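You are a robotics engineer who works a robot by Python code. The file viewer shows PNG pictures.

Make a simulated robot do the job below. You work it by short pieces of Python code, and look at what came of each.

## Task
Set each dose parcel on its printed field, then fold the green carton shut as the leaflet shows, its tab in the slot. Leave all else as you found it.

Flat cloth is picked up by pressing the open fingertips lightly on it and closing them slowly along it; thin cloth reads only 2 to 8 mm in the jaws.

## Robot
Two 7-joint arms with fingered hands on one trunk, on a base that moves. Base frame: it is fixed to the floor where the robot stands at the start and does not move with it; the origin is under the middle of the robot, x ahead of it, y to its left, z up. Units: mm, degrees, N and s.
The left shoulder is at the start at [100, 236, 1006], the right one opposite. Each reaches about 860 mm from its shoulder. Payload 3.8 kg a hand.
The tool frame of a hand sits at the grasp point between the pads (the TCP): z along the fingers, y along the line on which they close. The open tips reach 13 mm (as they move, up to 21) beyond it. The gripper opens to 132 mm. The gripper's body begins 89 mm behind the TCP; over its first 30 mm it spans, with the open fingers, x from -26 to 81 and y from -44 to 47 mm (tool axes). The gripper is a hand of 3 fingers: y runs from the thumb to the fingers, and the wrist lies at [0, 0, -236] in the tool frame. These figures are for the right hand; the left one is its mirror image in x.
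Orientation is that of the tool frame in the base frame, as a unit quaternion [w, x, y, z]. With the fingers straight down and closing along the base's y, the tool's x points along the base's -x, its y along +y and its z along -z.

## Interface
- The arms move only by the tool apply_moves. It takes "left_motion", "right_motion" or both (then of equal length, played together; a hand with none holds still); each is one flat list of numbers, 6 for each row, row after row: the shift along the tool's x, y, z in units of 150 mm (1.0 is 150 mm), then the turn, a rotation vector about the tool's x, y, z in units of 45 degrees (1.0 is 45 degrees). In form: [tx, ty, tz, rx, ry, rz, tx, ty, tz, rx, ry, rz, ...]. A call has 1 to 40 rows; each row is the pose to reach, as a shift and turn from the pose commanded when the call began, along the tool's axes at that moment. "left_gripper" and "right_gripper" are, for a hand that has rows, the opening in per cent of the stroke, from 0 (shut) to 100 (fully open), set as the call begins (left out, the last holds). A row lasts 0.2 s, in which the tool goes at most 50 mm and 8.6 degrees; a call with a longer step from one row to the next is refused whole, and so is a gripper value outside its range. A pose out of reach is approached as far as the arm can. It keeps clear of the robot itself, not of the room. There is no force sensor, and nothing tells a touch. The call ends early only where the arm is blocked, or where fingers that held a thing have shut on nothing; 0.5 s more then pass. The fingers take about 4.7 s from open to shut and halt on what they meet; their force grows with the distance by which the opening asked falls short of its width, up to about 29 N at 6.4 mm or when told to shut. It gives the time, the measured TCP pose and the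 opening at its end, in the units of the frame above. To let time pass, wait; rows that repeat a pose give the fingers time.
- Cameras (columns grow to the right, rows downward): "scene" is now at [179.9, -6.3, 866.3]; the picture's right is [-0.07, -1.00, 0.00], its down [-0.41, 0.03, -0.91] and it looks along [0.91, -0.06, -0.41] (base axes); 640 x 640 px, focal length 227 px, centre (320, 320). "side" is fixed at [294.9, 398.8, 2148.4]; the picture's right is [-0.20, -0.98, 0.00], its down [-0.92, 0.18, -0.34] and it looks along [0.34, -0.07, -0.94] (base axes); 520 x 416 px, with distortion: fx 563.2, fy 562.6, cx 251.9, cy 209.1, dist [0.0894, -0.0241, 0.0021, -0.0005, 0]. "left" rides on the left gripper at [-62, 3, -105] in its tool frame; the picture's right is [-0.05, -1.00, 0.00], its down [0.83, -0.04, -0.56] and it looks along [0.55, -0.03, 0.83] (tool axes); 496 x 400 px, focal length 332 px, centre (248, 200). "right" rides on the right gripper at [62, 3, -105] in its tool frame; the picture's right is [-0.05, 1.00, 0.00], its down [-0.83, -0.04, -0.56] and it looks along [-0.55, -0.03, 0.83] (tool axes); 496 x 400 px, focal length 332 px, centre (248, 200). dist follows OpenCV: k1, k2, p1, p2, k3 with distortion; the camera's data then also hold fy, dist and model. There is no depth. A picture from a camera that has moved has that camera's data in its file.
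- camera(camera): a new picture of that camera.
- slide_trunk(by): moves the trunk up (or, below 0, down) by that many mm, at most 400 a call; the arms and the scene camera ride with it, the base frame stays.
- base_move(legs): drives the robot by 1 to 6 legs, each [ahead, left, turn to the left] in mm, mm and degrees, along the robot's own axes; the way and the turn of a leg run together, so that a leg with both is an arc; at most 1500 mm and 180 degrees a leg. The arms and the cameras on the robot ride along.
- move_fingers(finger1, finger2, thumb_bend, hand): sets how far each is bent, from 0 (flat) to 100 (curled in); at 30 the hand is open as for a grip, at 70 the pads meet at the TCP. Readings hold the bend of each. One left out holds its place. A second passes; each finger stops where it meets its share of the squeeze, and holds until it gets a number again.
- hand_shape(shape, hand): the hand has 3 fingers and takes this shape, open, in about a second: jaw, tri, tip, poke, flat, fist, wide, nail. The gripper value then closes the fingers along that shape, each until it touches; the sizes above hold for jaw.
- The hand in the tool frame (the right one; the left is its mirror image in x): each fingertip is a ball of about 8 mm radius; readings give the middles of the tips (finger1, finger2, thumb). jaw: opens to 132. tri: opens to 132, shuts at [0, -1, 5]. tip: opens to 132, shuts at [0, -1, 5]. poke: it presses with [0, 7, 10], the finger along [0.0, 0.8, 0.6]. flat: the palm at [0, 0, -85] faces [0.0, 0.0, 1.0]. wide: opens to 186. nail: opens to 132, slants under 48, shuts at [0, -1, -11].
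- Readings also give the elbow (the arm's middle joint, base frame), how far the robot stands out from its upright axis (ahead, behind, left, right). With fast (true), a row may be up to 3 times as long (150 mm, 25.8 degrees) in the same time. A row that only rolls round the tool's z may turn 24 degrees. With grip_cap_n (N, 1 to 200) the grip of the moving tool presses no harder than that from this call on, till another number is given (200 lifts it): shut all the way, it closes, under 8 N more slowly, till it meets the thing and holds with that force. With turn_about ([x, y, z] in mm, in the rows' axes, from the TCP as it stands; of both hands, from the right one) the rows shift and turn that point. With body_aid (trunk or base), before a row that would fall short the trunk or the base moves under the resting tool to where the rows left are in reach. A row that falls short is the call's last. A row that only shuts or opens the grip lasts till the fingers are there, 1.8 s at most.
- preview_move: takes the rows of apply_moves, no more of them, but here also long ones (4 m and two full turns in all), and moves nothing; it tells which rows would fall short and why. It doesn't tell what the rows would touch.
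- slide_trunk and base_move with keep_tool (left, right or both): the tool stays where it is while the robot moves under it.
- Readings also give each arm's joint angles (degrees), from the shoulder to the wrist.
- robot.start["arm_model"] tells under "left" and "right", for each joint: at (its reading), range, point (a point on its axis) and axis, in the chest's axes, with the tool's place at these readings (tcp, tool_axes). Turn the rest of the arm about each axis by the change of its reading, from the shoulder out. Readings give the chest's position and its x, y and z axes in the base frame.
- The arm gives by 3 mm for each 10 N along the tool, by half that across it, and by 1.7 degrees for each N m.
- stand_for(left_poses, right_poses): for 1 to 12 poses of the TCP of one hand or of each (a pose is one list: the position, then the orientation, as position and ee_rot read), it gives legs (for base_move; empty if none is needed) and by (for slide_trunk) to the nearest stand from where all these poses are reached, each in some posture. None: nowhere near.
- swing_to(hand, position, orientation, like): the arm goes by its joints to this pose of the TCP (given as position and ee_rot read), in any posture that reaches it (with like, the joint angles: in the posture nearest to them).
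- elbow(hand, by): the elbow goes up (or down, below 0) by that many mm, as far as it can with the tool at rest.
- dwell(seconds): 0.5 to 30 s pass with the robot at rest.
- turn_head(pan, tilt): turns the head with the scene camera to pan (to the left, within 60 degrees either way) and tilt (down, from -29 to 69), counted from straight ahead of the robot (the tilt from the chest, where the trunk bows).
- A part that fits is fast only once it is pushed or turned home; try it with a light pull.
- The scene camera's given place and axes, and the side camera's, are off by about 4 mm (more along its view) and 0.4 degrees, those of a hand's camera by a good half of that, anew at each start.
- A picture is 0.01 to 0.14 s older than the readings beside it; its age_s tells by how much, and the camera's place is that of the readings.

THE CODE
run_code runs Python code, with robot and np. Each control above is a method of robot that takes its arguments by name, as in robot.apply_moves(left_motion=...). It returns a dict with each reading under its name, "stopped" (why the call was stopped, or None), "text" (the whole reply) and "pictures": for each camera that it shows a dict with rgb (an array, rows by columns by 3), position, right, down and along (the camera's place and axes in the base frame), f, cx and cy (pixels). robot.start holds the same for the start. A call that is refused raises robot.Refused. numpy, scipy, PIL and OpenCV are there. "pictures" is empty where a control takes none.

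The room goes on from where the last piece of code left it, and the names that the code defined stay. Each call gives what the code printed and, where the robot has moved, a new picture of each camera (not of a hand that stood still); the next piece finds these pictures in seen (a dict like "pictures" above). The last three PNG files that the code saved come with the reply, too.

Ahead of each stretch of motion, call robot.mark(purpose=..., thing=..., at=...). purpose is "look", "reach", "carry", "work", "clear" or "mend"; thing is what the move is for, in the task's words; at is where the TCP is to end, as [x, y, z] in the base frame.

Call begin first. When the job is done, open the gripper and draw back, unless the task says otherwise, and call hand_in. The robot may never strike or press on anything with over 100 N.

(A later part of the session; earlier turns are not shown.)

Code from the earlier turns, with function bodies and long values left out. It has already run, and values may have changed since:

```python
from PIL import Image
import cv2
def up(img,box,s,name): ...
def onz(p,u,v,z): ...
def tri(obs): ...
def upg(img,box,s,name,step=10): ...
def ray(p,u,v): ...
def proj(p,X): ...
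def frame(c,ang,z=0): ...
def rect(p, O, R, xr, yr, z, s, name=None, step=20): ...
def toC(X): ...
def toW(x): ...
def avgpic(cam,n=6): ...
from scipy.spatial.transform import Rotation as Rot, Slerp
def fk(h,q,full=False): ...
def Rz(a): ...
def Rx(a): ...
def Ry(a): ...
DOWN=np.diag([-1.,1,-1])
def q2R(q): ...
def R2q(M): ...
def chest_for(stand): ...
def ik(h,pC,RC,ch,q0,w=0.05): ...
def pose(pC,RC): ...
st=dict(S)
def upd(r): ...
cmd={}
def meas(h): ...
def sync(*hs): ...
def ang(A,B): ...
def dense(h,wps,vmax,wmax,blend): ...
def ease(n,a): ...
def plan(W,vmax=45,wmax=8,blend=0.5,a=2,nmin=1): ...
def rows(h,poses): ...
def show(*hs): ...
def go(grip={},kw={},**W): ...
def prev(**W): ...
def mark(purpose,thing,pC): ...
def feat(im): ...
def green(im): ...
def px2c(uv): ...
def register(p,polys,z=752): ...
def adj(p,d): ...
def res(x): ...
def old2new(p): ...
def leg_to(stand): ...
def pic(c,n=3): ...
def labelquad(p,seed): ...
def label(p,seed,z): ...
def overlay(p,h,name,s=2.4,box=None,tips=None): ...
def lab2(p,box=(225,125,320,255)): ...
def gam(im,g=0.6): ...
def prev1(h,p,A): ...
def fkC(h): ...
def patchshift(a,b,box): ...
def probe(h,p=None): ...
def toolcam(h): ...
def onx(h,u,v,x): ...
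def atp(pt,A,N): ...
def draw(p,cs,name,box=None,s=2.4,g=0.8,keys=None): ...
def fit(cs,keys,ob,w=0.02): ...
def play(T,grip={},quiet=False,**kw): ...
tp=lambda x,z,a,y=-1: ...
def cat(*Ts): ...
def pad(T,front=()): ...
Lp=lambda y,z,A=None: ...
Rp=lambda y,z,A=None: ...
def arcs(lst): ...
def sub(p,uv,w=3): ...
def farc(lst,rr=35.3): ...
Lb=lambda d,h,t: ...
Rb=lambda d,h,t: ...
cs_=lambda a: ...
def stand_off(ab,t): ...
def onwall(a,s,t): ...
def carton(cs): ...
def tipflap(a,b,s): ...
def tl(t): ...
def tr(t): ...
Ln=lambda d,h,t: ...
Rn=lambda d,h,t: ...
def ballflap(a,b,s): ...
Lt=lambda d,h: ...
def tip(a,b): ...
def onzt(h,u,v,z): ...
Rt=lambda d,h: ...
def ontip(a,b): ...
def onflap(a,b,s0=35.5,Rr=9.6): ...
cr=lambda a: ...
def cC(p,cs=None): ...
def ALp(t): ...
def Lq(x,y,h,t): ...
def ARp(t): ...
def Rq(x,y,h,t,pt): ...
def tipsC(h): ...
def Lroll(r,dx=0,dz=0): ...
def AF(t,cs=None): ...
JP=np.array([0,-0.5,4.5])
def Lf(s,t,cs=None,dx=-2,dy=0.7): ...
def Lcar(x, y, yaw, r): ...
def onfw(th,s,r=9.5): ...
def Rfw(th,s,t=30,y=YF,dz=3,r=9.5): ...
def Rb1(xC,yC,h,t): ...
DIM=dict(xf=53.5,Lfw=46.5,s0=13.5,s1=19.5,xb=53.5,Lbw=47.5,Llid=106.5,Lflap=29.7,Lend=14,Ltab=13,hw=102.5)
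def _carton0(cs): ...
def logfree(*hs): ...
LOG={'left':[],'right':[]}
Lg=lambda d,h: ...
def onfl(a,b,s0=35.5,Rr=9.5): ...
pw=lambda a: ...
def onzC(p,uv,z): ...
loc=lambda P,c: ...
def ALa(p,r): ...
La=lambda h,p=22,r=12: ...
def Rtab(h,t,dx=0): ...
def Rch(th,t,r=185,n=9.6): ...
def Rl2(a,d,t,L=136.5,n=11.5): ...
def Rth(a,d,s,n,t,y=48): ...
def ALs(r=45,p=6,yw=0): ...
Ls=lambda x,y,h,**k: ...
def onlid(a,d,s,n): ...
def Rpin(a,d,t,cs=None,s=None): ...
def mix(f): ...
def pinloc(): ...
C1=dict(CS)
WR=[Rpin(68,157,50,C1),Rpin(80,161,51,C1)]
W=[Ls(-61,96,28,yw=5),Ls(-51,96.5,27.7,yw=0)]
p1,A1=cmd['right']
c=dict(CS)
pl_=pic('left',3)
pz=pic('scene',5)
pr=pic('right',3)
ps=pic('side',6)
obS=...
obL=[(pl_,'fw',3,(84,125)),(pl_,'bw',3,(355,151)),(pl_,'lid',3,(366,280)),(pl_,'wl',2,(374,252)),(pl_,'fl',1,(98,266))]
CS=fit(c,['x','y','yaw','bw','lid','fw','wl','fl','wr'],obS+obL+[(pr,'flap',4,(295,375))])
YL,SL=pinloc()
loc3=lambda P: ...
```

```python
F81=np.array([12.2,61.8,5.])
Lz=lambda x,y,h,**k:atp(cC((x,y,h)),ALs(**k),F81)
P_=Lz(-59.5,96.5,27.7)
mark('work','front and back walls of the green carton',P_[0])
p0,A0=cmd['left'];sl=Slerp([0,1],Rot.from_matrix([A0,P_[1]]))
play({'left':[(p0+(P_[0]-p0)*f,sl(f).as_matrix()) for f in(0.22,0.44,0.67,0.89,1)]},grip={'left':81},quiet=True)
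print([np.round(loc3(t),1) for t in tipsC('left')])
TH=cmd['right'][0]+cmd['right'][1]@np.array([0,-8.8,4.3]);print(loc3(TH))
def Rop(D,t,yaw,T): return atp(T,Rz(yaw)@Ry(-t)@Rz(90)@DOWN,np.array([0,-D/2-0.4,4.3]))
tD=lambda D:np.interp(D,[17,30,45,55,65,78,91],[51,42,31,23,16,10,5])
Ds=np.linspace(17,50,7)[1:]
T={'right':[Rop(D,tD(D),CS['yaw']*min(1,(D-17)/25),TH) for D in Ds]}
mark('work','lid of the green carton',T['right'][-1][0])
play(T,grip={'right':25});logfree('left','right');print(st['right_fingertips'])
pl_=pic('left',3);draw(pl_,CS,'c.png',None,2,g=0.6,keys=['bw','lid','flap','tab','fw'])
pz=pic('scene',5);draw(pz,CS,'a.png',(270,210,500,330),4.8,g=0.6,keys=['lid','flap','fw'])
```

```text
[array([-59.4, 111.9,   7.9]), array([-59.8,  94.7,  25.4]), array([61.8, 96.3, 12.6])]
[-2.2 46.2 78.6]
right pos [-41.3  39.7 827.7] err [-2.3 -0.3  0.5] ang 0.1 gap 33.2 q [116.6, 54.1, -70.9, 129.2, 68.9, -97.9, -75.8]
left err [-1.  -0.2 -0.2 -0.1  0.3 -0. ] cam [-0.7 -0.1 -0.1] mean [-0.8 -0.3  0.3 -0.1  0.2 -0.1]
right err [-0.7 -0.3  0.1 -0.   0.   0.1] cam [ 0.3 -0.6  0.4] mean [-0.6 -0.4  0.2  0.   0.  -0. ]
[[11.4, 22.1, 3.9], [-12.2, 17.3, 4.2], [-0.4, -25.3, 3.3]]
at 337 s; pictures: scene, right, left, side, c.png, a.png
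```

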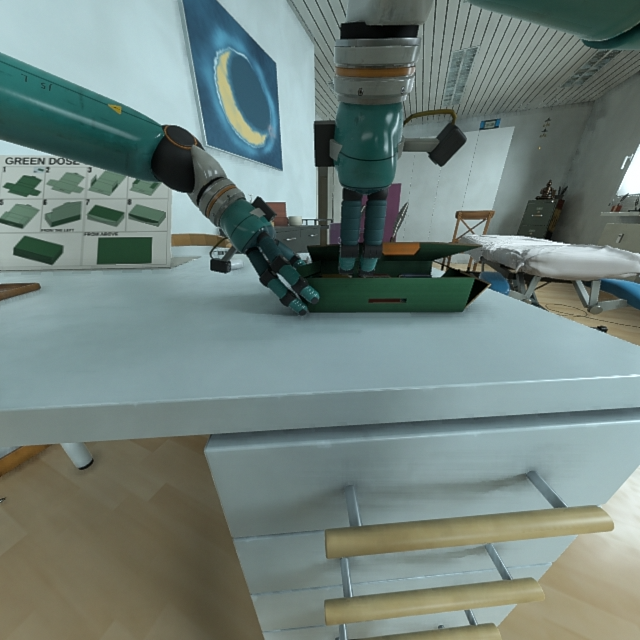

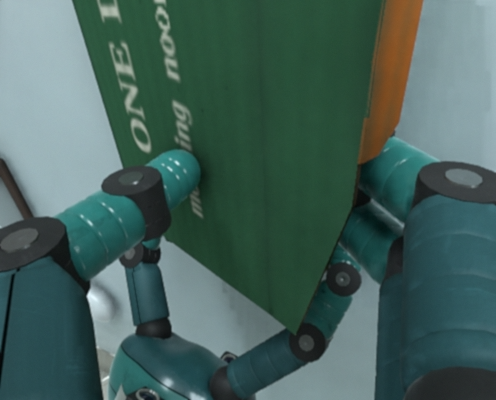

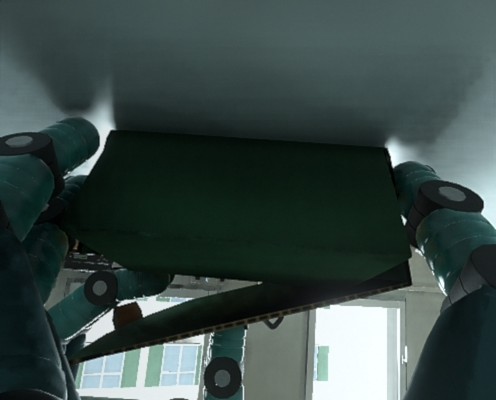

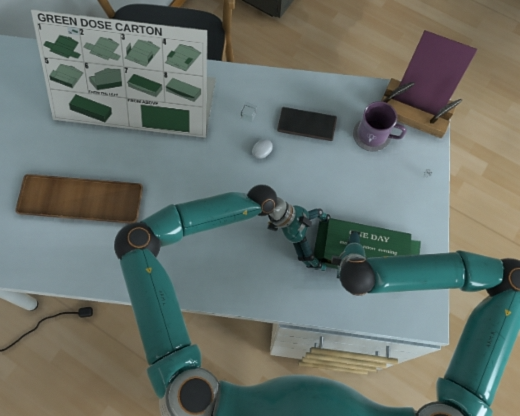

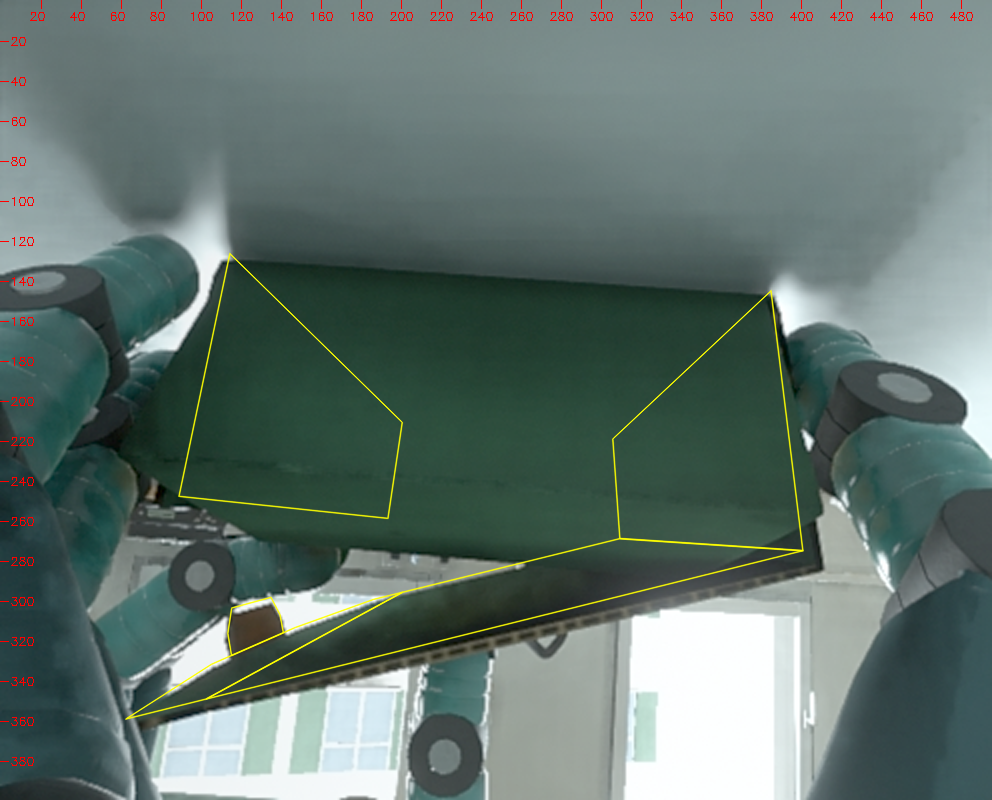

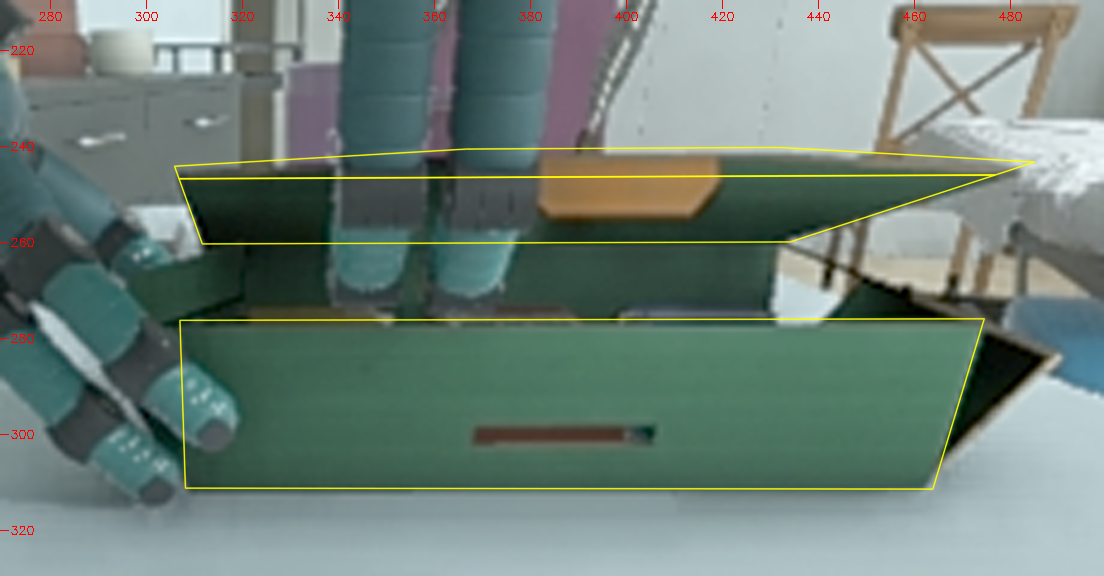

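```python
Ds=np.linspace(50,93,9)[1:]
T={'right':[Rop(D,tD(D),CS['yaw'],TH+[0.25*i,0,-0.25*i]) for i,D in enumerate(Ds)]}
sv=cmd['right'];cmd['right']=T['right'][-1]
q=onlid(88,175,60,-8.3);TH2=cC((q[0],46,q[1]));print(q)
T2=plan({'right':[Rop(93,-2,CS['yaw'],0.5*(TH+[1.75,0,-1.75]+TH2)+[-0.7,0,0]),Rop(93,-11,CS['yaw'],TH2)]},vmax=4,wmax=3,a=2);cmd['right']=sv
mark('work','lid of the green carton',T2['right'][-1][0])
play({'right':T['right']+T2['right']},grip={'right':58});logfree('right');print(st['right_fingertips'])
c=dict(CS);c.update(bw=88,lid=87)
pl_=pic('left',3);draw(pl_,c,'c.png',None,2,g=0.6,keys=['bw','lid','flap','tab','fw'])
pz=pic('scene',6);draw(pz,c,'a.png',(280,230,500,330),5,g=0.6,keys=['lid','flap','fw'])
pr=pic('right',3);draw(pr,c,'b.png',None,2,keys=['lid','flap','tab','fw'])
```

```text
[-4.9 62. ]
right pos [-59.   41.6 843.3] err [ 3.3 -0.1 11.9] ang 3.0 gap 76.8 q [114.5, 52.5, -62.4, 104.5, 102.3, -100.5, -95.1]
right err [ 1.6  0.2 12.2  0.2 -3.  -0.4] cam [-3.4  0.8 12.9] mean [-0.4 -0.4  1.7  0.  -0.3 -0.1]
[[12.4, 47.0, 5.5], [-12.5, 46.5, 5.0], [-0.3, -48.9, 4.0]]
at 340 s; pictures: scene, right, side, c.png, a.png, b.png
```

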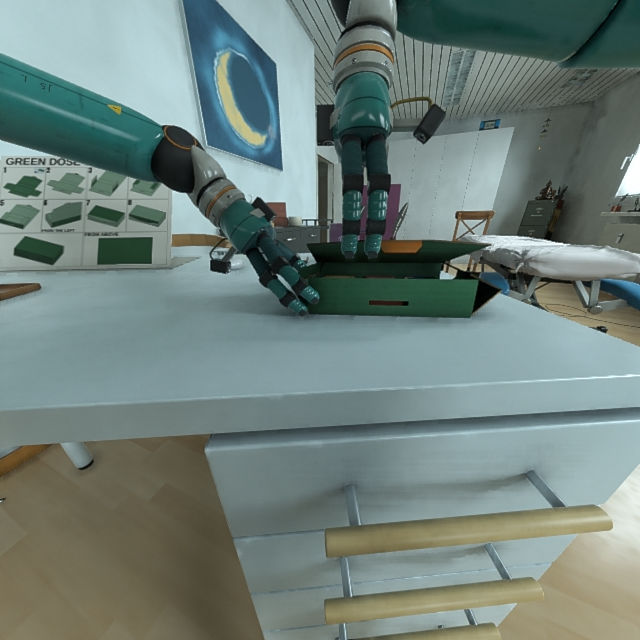

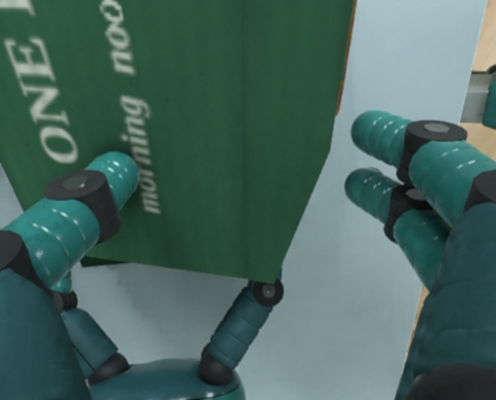

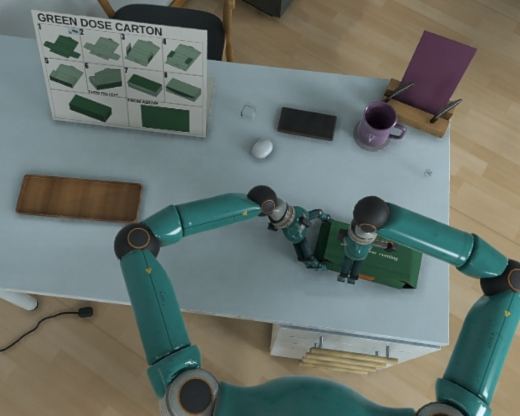

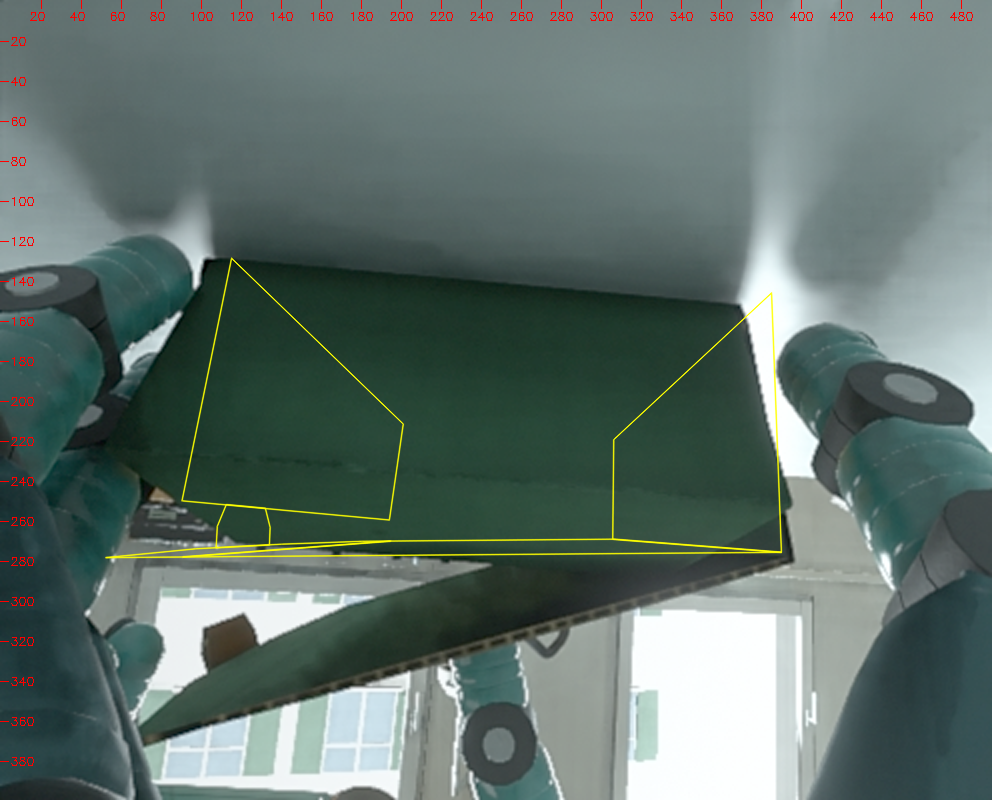

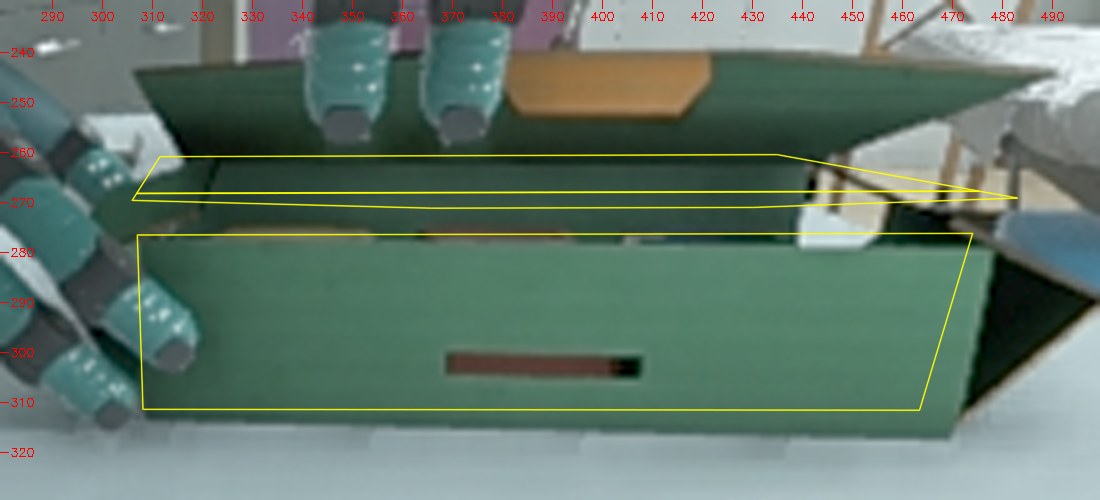

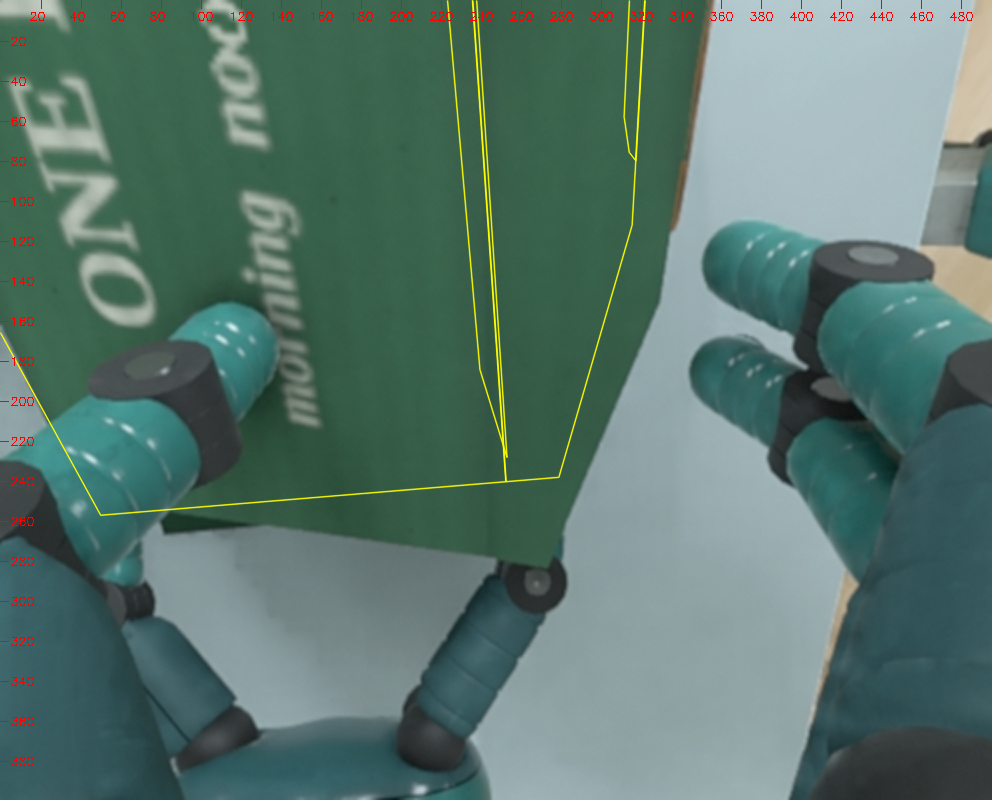

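```python
plX=pic('left',6);pzX=pic('scene',8);prX=pic('right',4)
p1,A1=cmd['right']
mark('mend','lid of the green carton',p1+[0,0,13])
play(plan({'right':[(p1+[0.5,0,13],A1)]},vmax=5));probe('right');probe('left')
pl_=pic('left',6);pz=pic('scene',8)
two=lambda a,b,box,s,g:np.vstack([cv2.resize(np.ascontiguousarray(gam(p['rgb'],g)[box[1]:box[3],box[0]:box[2]]),None,fx=s,fy=s,interpolation=cv2.INTER_CUBIC) for p in(a,b)])
Image.fromarray(two(plX,pl_,(220,215,430,330),5,0.45)).save('a.png')
Image.fromarray(two(pzX,pz,(415,245,510,290),11,0.55)).save('b.png')
Image.fromarray(two(pzX,pz,(285,240,360,285),11,0.55)).save('c.png')
```

```text
right pos [-59.7  41.2 847.6] err [ 2.1 -0.4  3.2] ang 0.8 gap 75.3 q [115.4, 52.4, -63.2, 102.7, 104.7, -101.0, -96.3]
  cmd [-61.8  41.7 844.4] read [ 2.1 -0.4  3.2] fk [ 3.  -1.1  2.7] cam [ 0.6 -1.7  2.5] tips [[12.4, 47.0, 5.5], [-12.5, 46.5, 5.0], [0.1, -45.1, 5.0]] [47.0, 46.0, 49.0]
  cmd [ -5.   95.9 776.4] read [-2.8 -0.1 -1.6] fk [-1.3  0.8 -1.1] cam [-1.9 -0.2  0.3] tips [[-12.2, 63.4, 5.9], [12.4, 62.9, 4.5], [0.2, -61.9, 4.1]] [37.0, 36.0, 37.0]
at 342 s; pictures: scene, right, side, a.png, b.png, c.png
```

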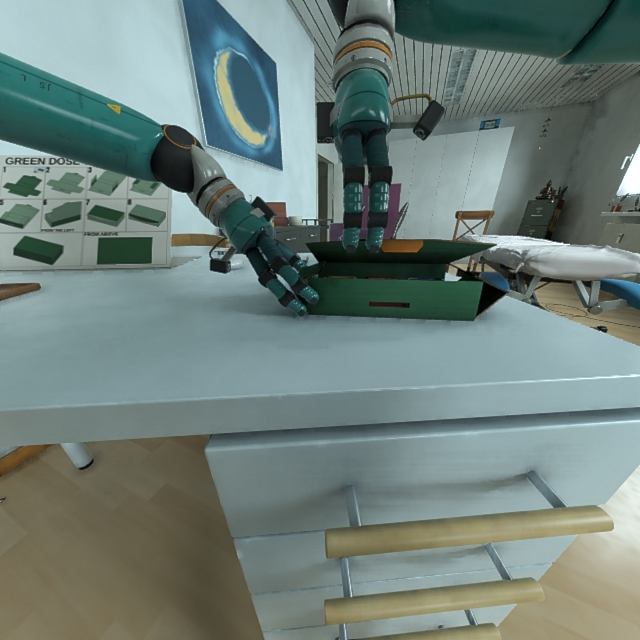

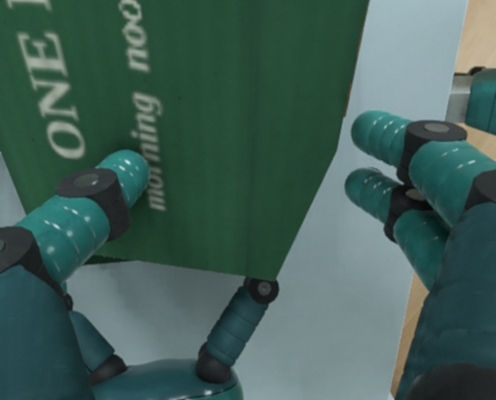

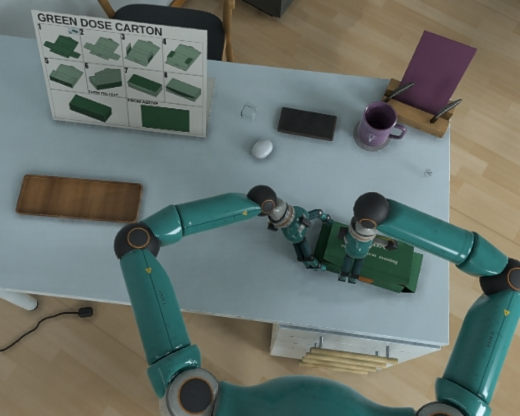

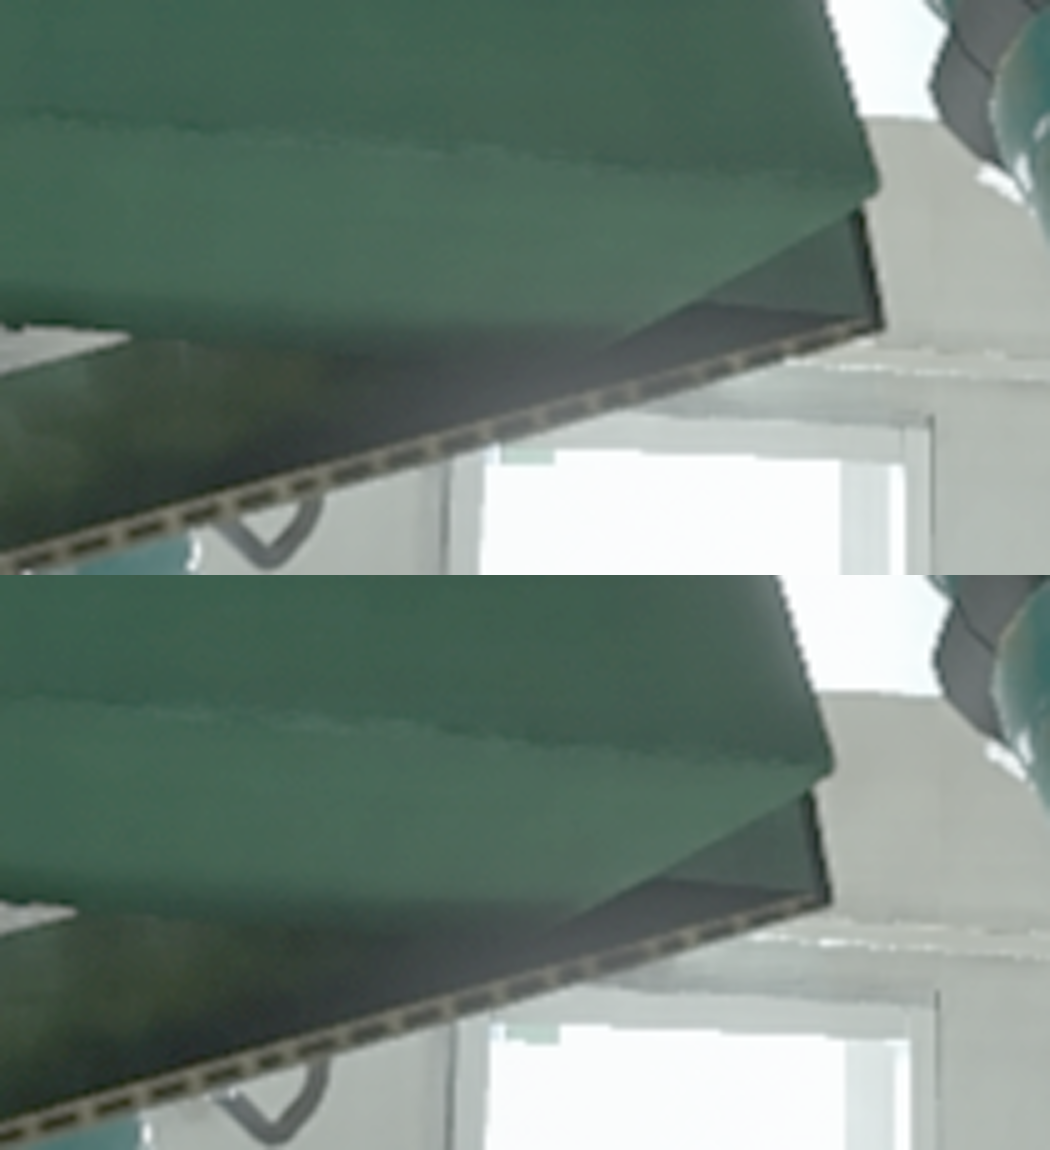

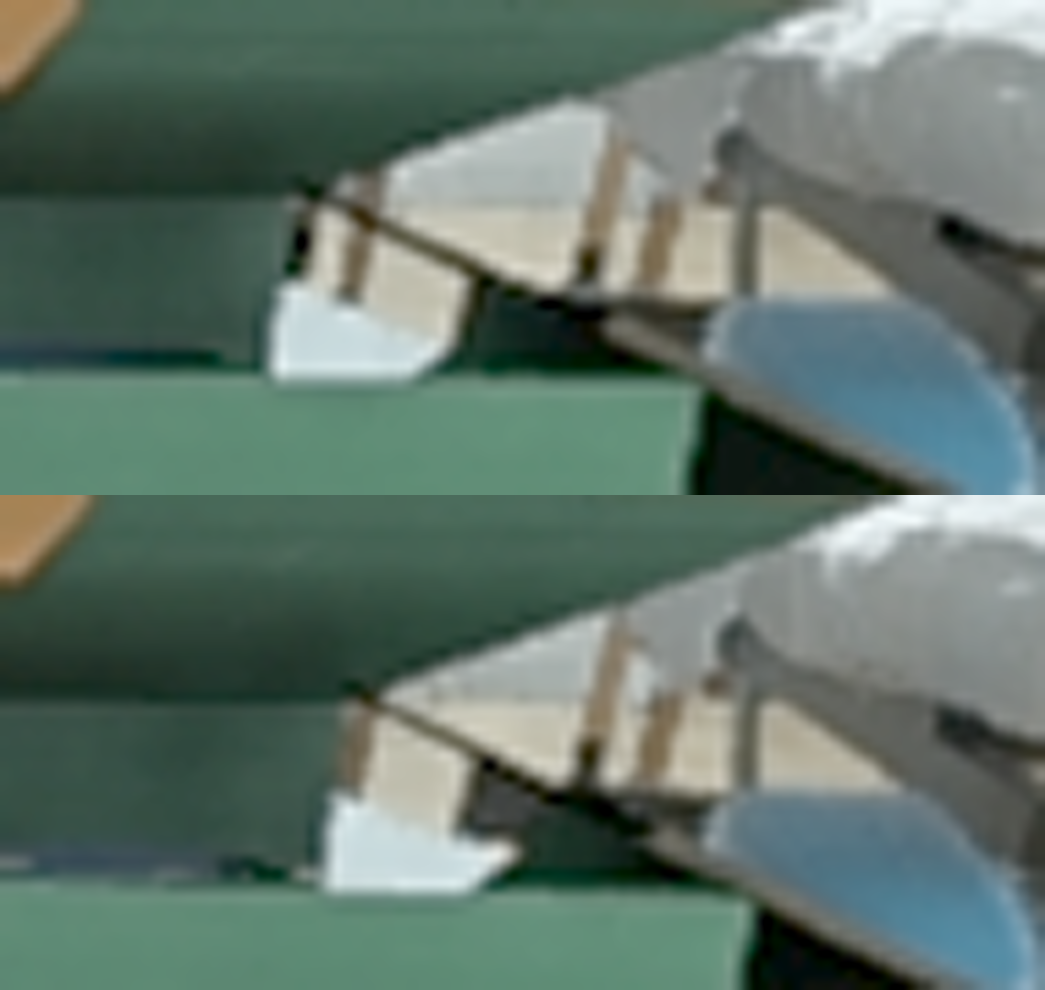

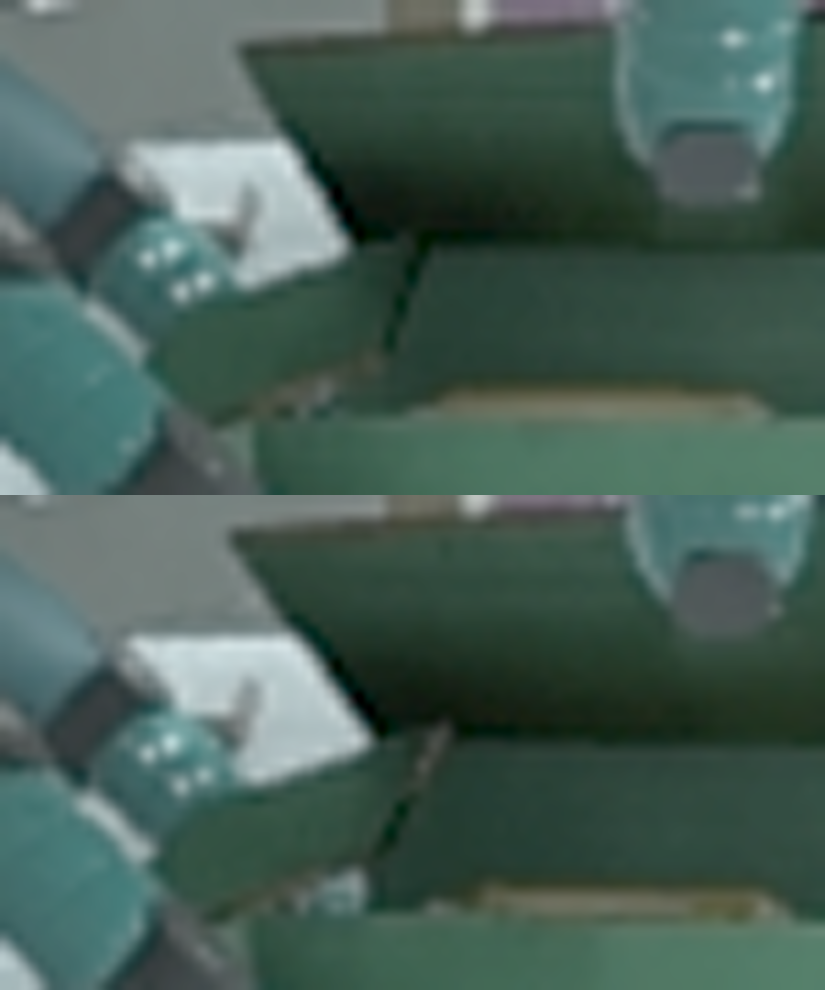

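```python
upg(gam(pz['rgb'],0.6),(285,232,520,330),5,'a.png',10)
upg(gam(pl_['rgb'],0.5),(20,100,440,400),2.6,'b.png',20)
pr=pic('right',4);ps=pic('side',6)
```

```text
at 342 s; pictures: a.png, b.png
```

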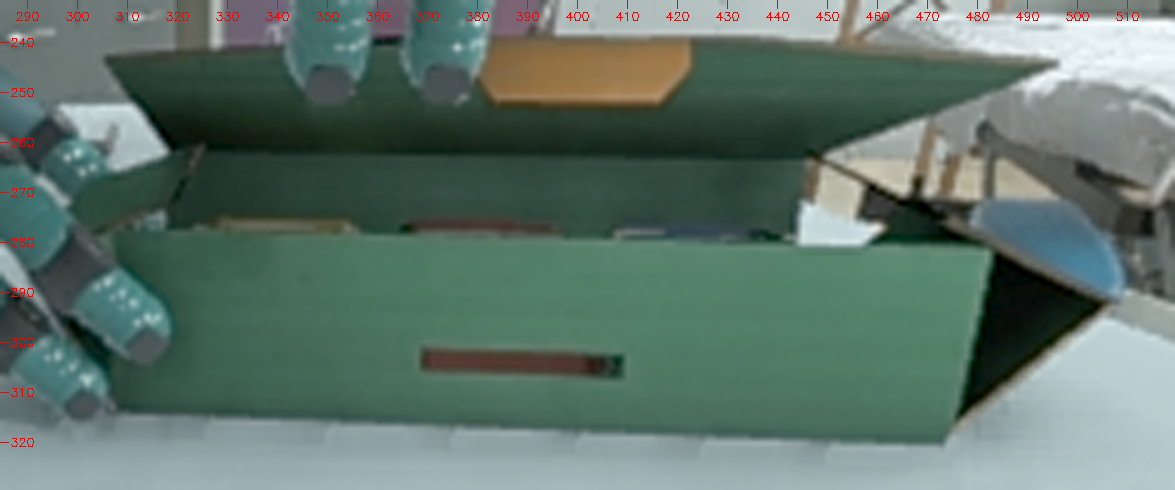

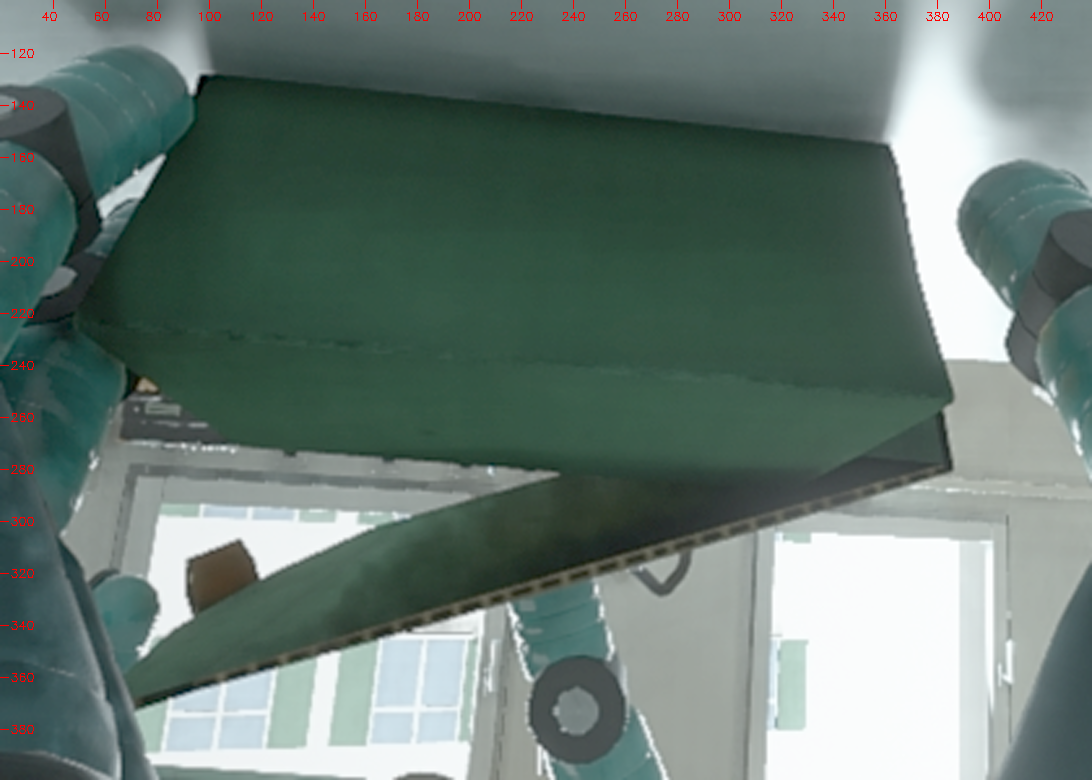

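```python
c=dict(CS);c.update(DIM);c.update(x=-30,y=-10,yaw=-11,bw=80,lid=80,fw=97)
obS=[(pz,'fw',3,(306.5,313.3)),(pz,'fw',0,(473.3,320)),(pz,'fw',1,(483,281)),(pz,'fw',2,(307,277.5)),(pz,'flap',4,(305.5,243.3)),(pz,'flap',1,(496,244)),(pz,'wr',1,(507.5,291.7)),(pz,'lid',0,(446,263)),(pz,'slot',0,(409.3,307.2)),(pz,'slot',2,(368.7,301.2)),(pz,'fl',2,(325.3,260.5)),(pz,'fl',1,(318.5,273)),(pz,'tab',2,(416.7,252.3)),(pz,'tab',3,(384,252))]
obL=[(pl_,'fw',3,(97,129)),(pl_,'wl',3,(361,155.5)),(pl_,'lid',3,(384,279)),(pl_,'wl',2,(385.5,253)),(pl_,'wl',1,(48,223)),(pl_,'fl',1,(106,269)),(pl_,'tab',3,(91.5,316)),(pl_,'tab',2,(112,307.5))]
c=fit(c,['x','y','z','yaw','pitch','bw','lid','fw','wl','fl','wr','tab','xb','Lbw','Llid'],obS+obL+[(pr,'flap',4,(277,279))],w=0.15);print(tip(c['wl'],c['fl']))
draw(pl_,c,'c.png',None,2,g=0.6,keys=['bw','lid','flap','tab','fw','wl','fl'])
draw(pz,c,'a.png',(285,232,520,330),5,g=0.6,keys=['lid','flap','fw','wl','fl','wr','fr','tab','slot'])
```

```text
{'x': -32.1, 'y': -9.6, 'yaw': -9.2, 'flap': 0, 'tab': 61.9, 'wr': 49.6, 'fr': 105, 'wl': 58.5, 'fl': 101.1, 'roll': 0, 'fw': 92.5, 'bw': 80.0, 'lid': 80.8, 'xf': 52, 'Lfw': 47.4, 's0': 13.4, 's1': 19, 'xb': 53.4, 'Lbw': 47.7, 'Llid': 104.6, 'Lflap': 29.7, 'Lend': 14, 'Ltab': 13, 'hw': 102.2, 'z': 759.3, 'pitch': -0.8} rms 1.91
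[-12.5  55.1]
at 342 s; pictures: c.png, a.png
```

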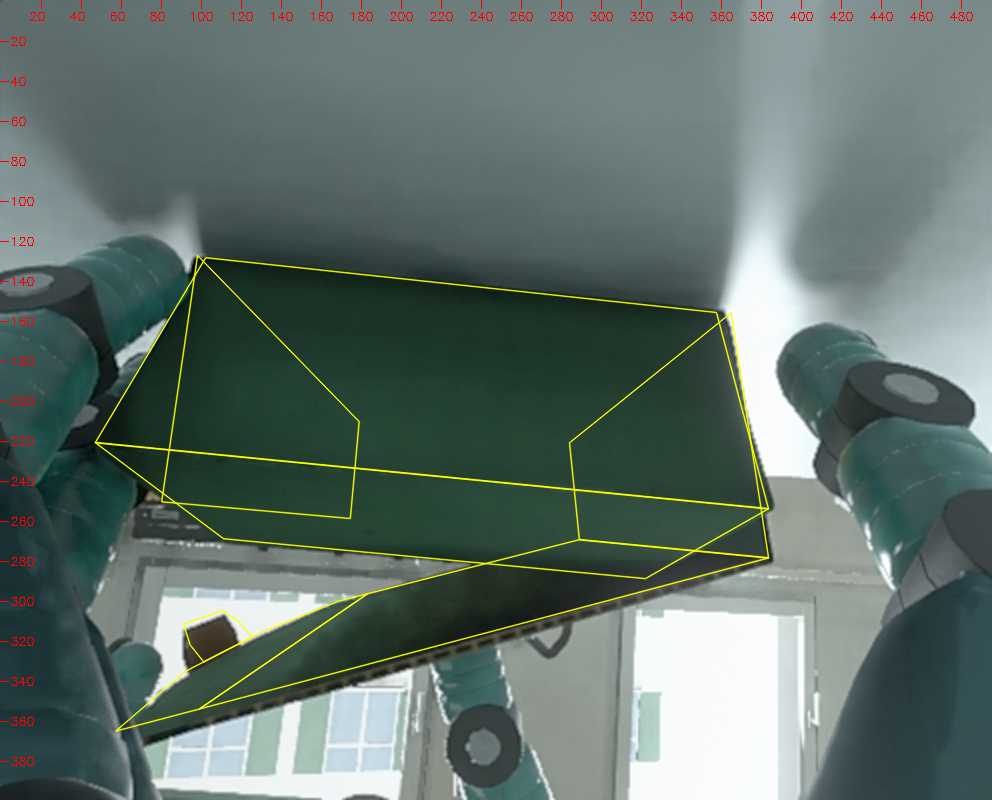

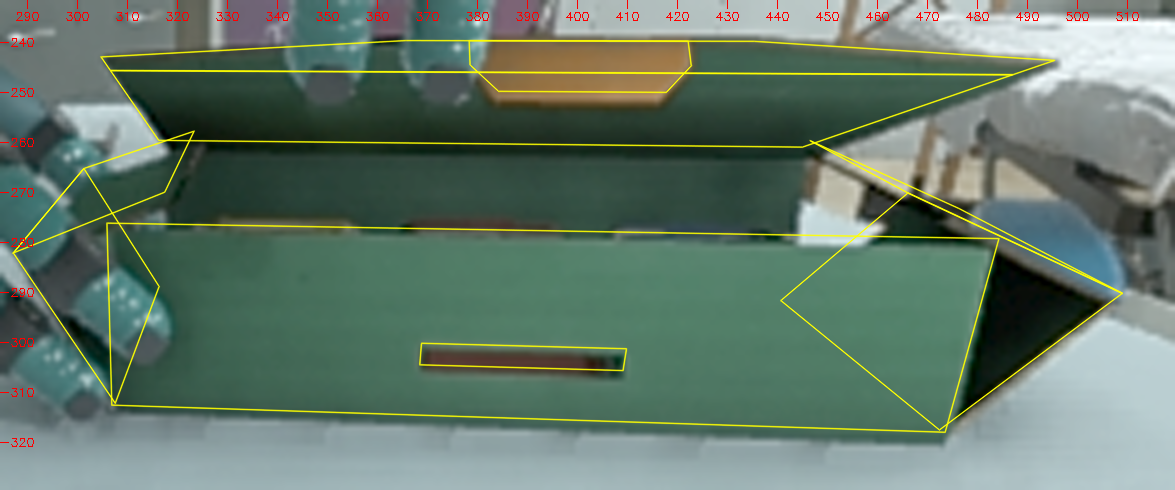

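```python
CS.update(x=-32,y=-10,yaw=-9.3,bw=80,lid=81,fw=92.5,wl=58.5,fl=103,wr=50,fr=108);DIM.update(xb=53,Lbw=47.7,Llid=106.5)
print([np.round(loc3(t),1) for t in tipsC('left')],[np.round(loc3(t),1) for t in tipsC('right')])
def Lsq(xf,xt,hf=28,ht=28,y=96.5):
    D=np.hypot(xt-xf,hf-ht);yy=np.sqrt(D*D-12.2**2)
    A=Rz(CS['yaw'])@Ry(np.degrees(np.arctan2(hf-ht,xt-xf)))@Rx(-45)@Rz(90)@DOWN@Rz(np.degrees(np.arctan2(12.2,yy)))
    return atp(cC((xf,y,hf))+[1.2,0,0],A,np.array([12.2,yy/2-0.3,5.])),(yy-17)/1.32
P_,g_=Lsq(-67,69,28,28);print(g_)
mark('mend','front wall of the green carton',P_[0])
play(plan({'left':[P_]},vmax=3,wmax=2),grip={'left':round(g_)})
probe('right');probe('left');print([np.round(loc3(t),1) for t in tipsC('left')])
c=dict(CS);c.update(fw=79,lid=84)
pl_=pic('left',3);draw(pl_,c,'c.png',None,2,g=0.6,keys=['bw','lid','flap','tab','fw'])
pz=pic('scene',6);draw(pz,c,'a.png',(285,232,520,330),5,g=0.6,keys=['lid','flap','fw','slot'])
```

```text
[array([-54.4, 112.1,   9.8]), array([-52.9,  95.8,  28.2]), array([ 71.3, 106.9,  14.8])] [array([-83.8,  29.9,  91.7]), array([-85.3,  54.8,  92.1]), array([ 5.4, 49.6, 74.6])]
89.73612788222182
left pos [-12.7  90.7 783.9] err [-0.  -2.   0.4] ang 0.1 gap 118.7 q [113.8, 60.6, -86.5, 100.1, -52.8, 43.0, 30.3]
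  cmd [-61.8  41.7 844.4] read [-0.8 -0.5  2.8] fk [ 0.9 -0.4  2.2] cam [-0.8 -1.2  3. ] tips [[12.4, 47.0, 5.5], [-12.5, 46.5, 5.0], [0.0, -46.7, 4.1]] [47.0, 46.0, 47.0]
  cmd [-12.7  92.8 783.5] read [-0.  -2.   0.4] fk [ 0.7 -0.3 -0.7] cam [-0.9 -1.  -0.7] tips [[-12.1, 68.1, 5.5], [12.8, 67.2, 4.9], [-0.1, -68.4, 3.5]] [34.0, 34.0, 34.0]
[array([-64.3, 113.5,  10.5]), array([-65.6,  96.3,  28.5]), array([70.6, 97.8, 29. ])]
at 343 s; pictures: scene, left, side, c.png, a.png
```

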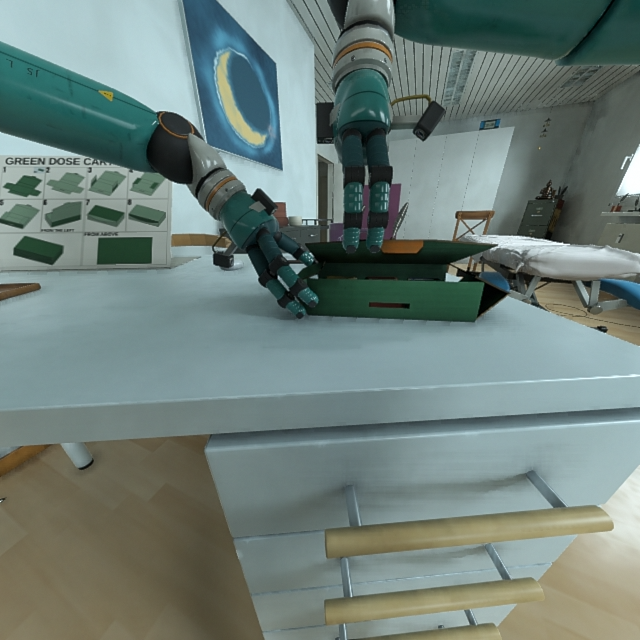

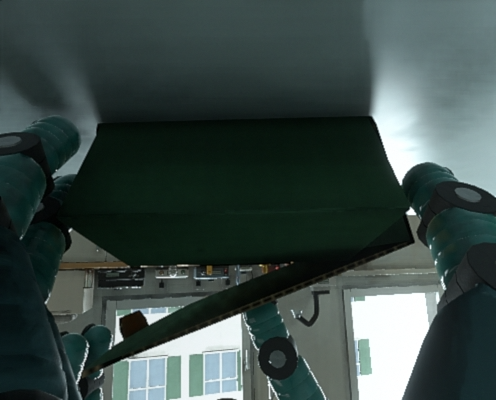

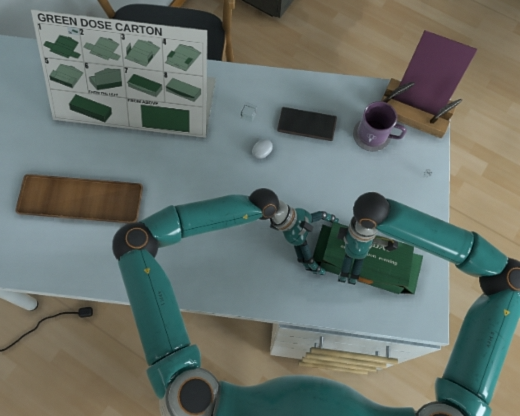

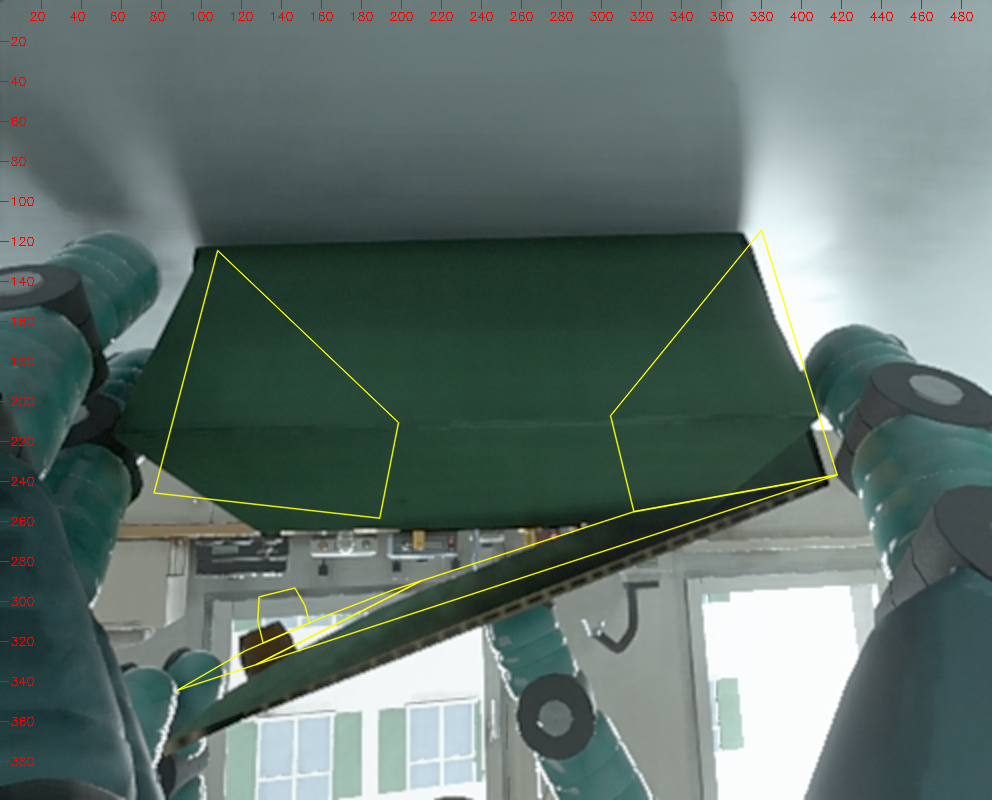

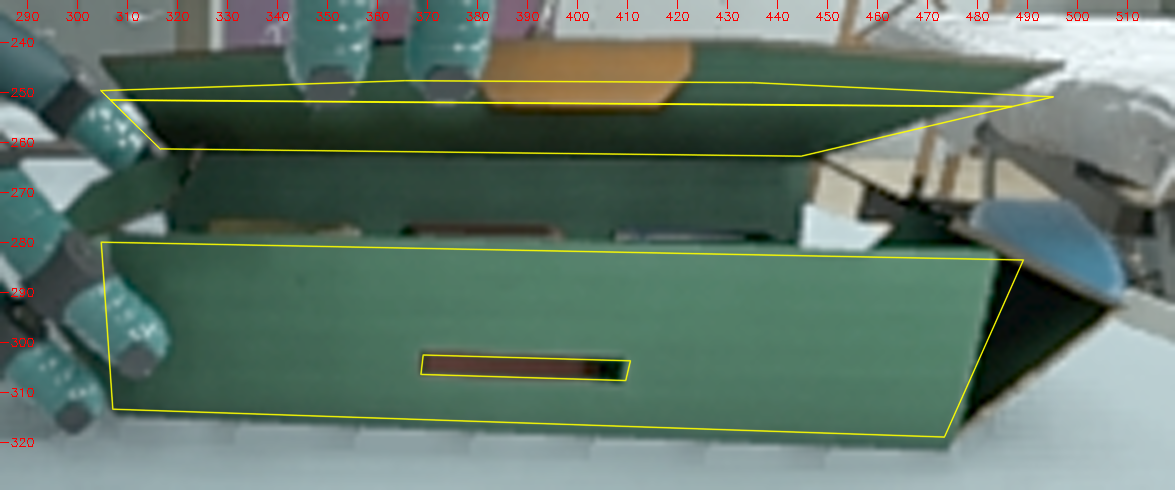

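```python
import inspect
ps=pic('scene');pl=pic('left');pr=pic('right');pd=pic('side')
draw(ps,CS,'a.png',box=(280,220,560,440),s=4)
draw(pl,CS,'b.png',s=2.2)
draw(pr,CS,'c.png',s=2.2)
```

```text
at 343 s; pictures: a.png, b.png, c.png
```

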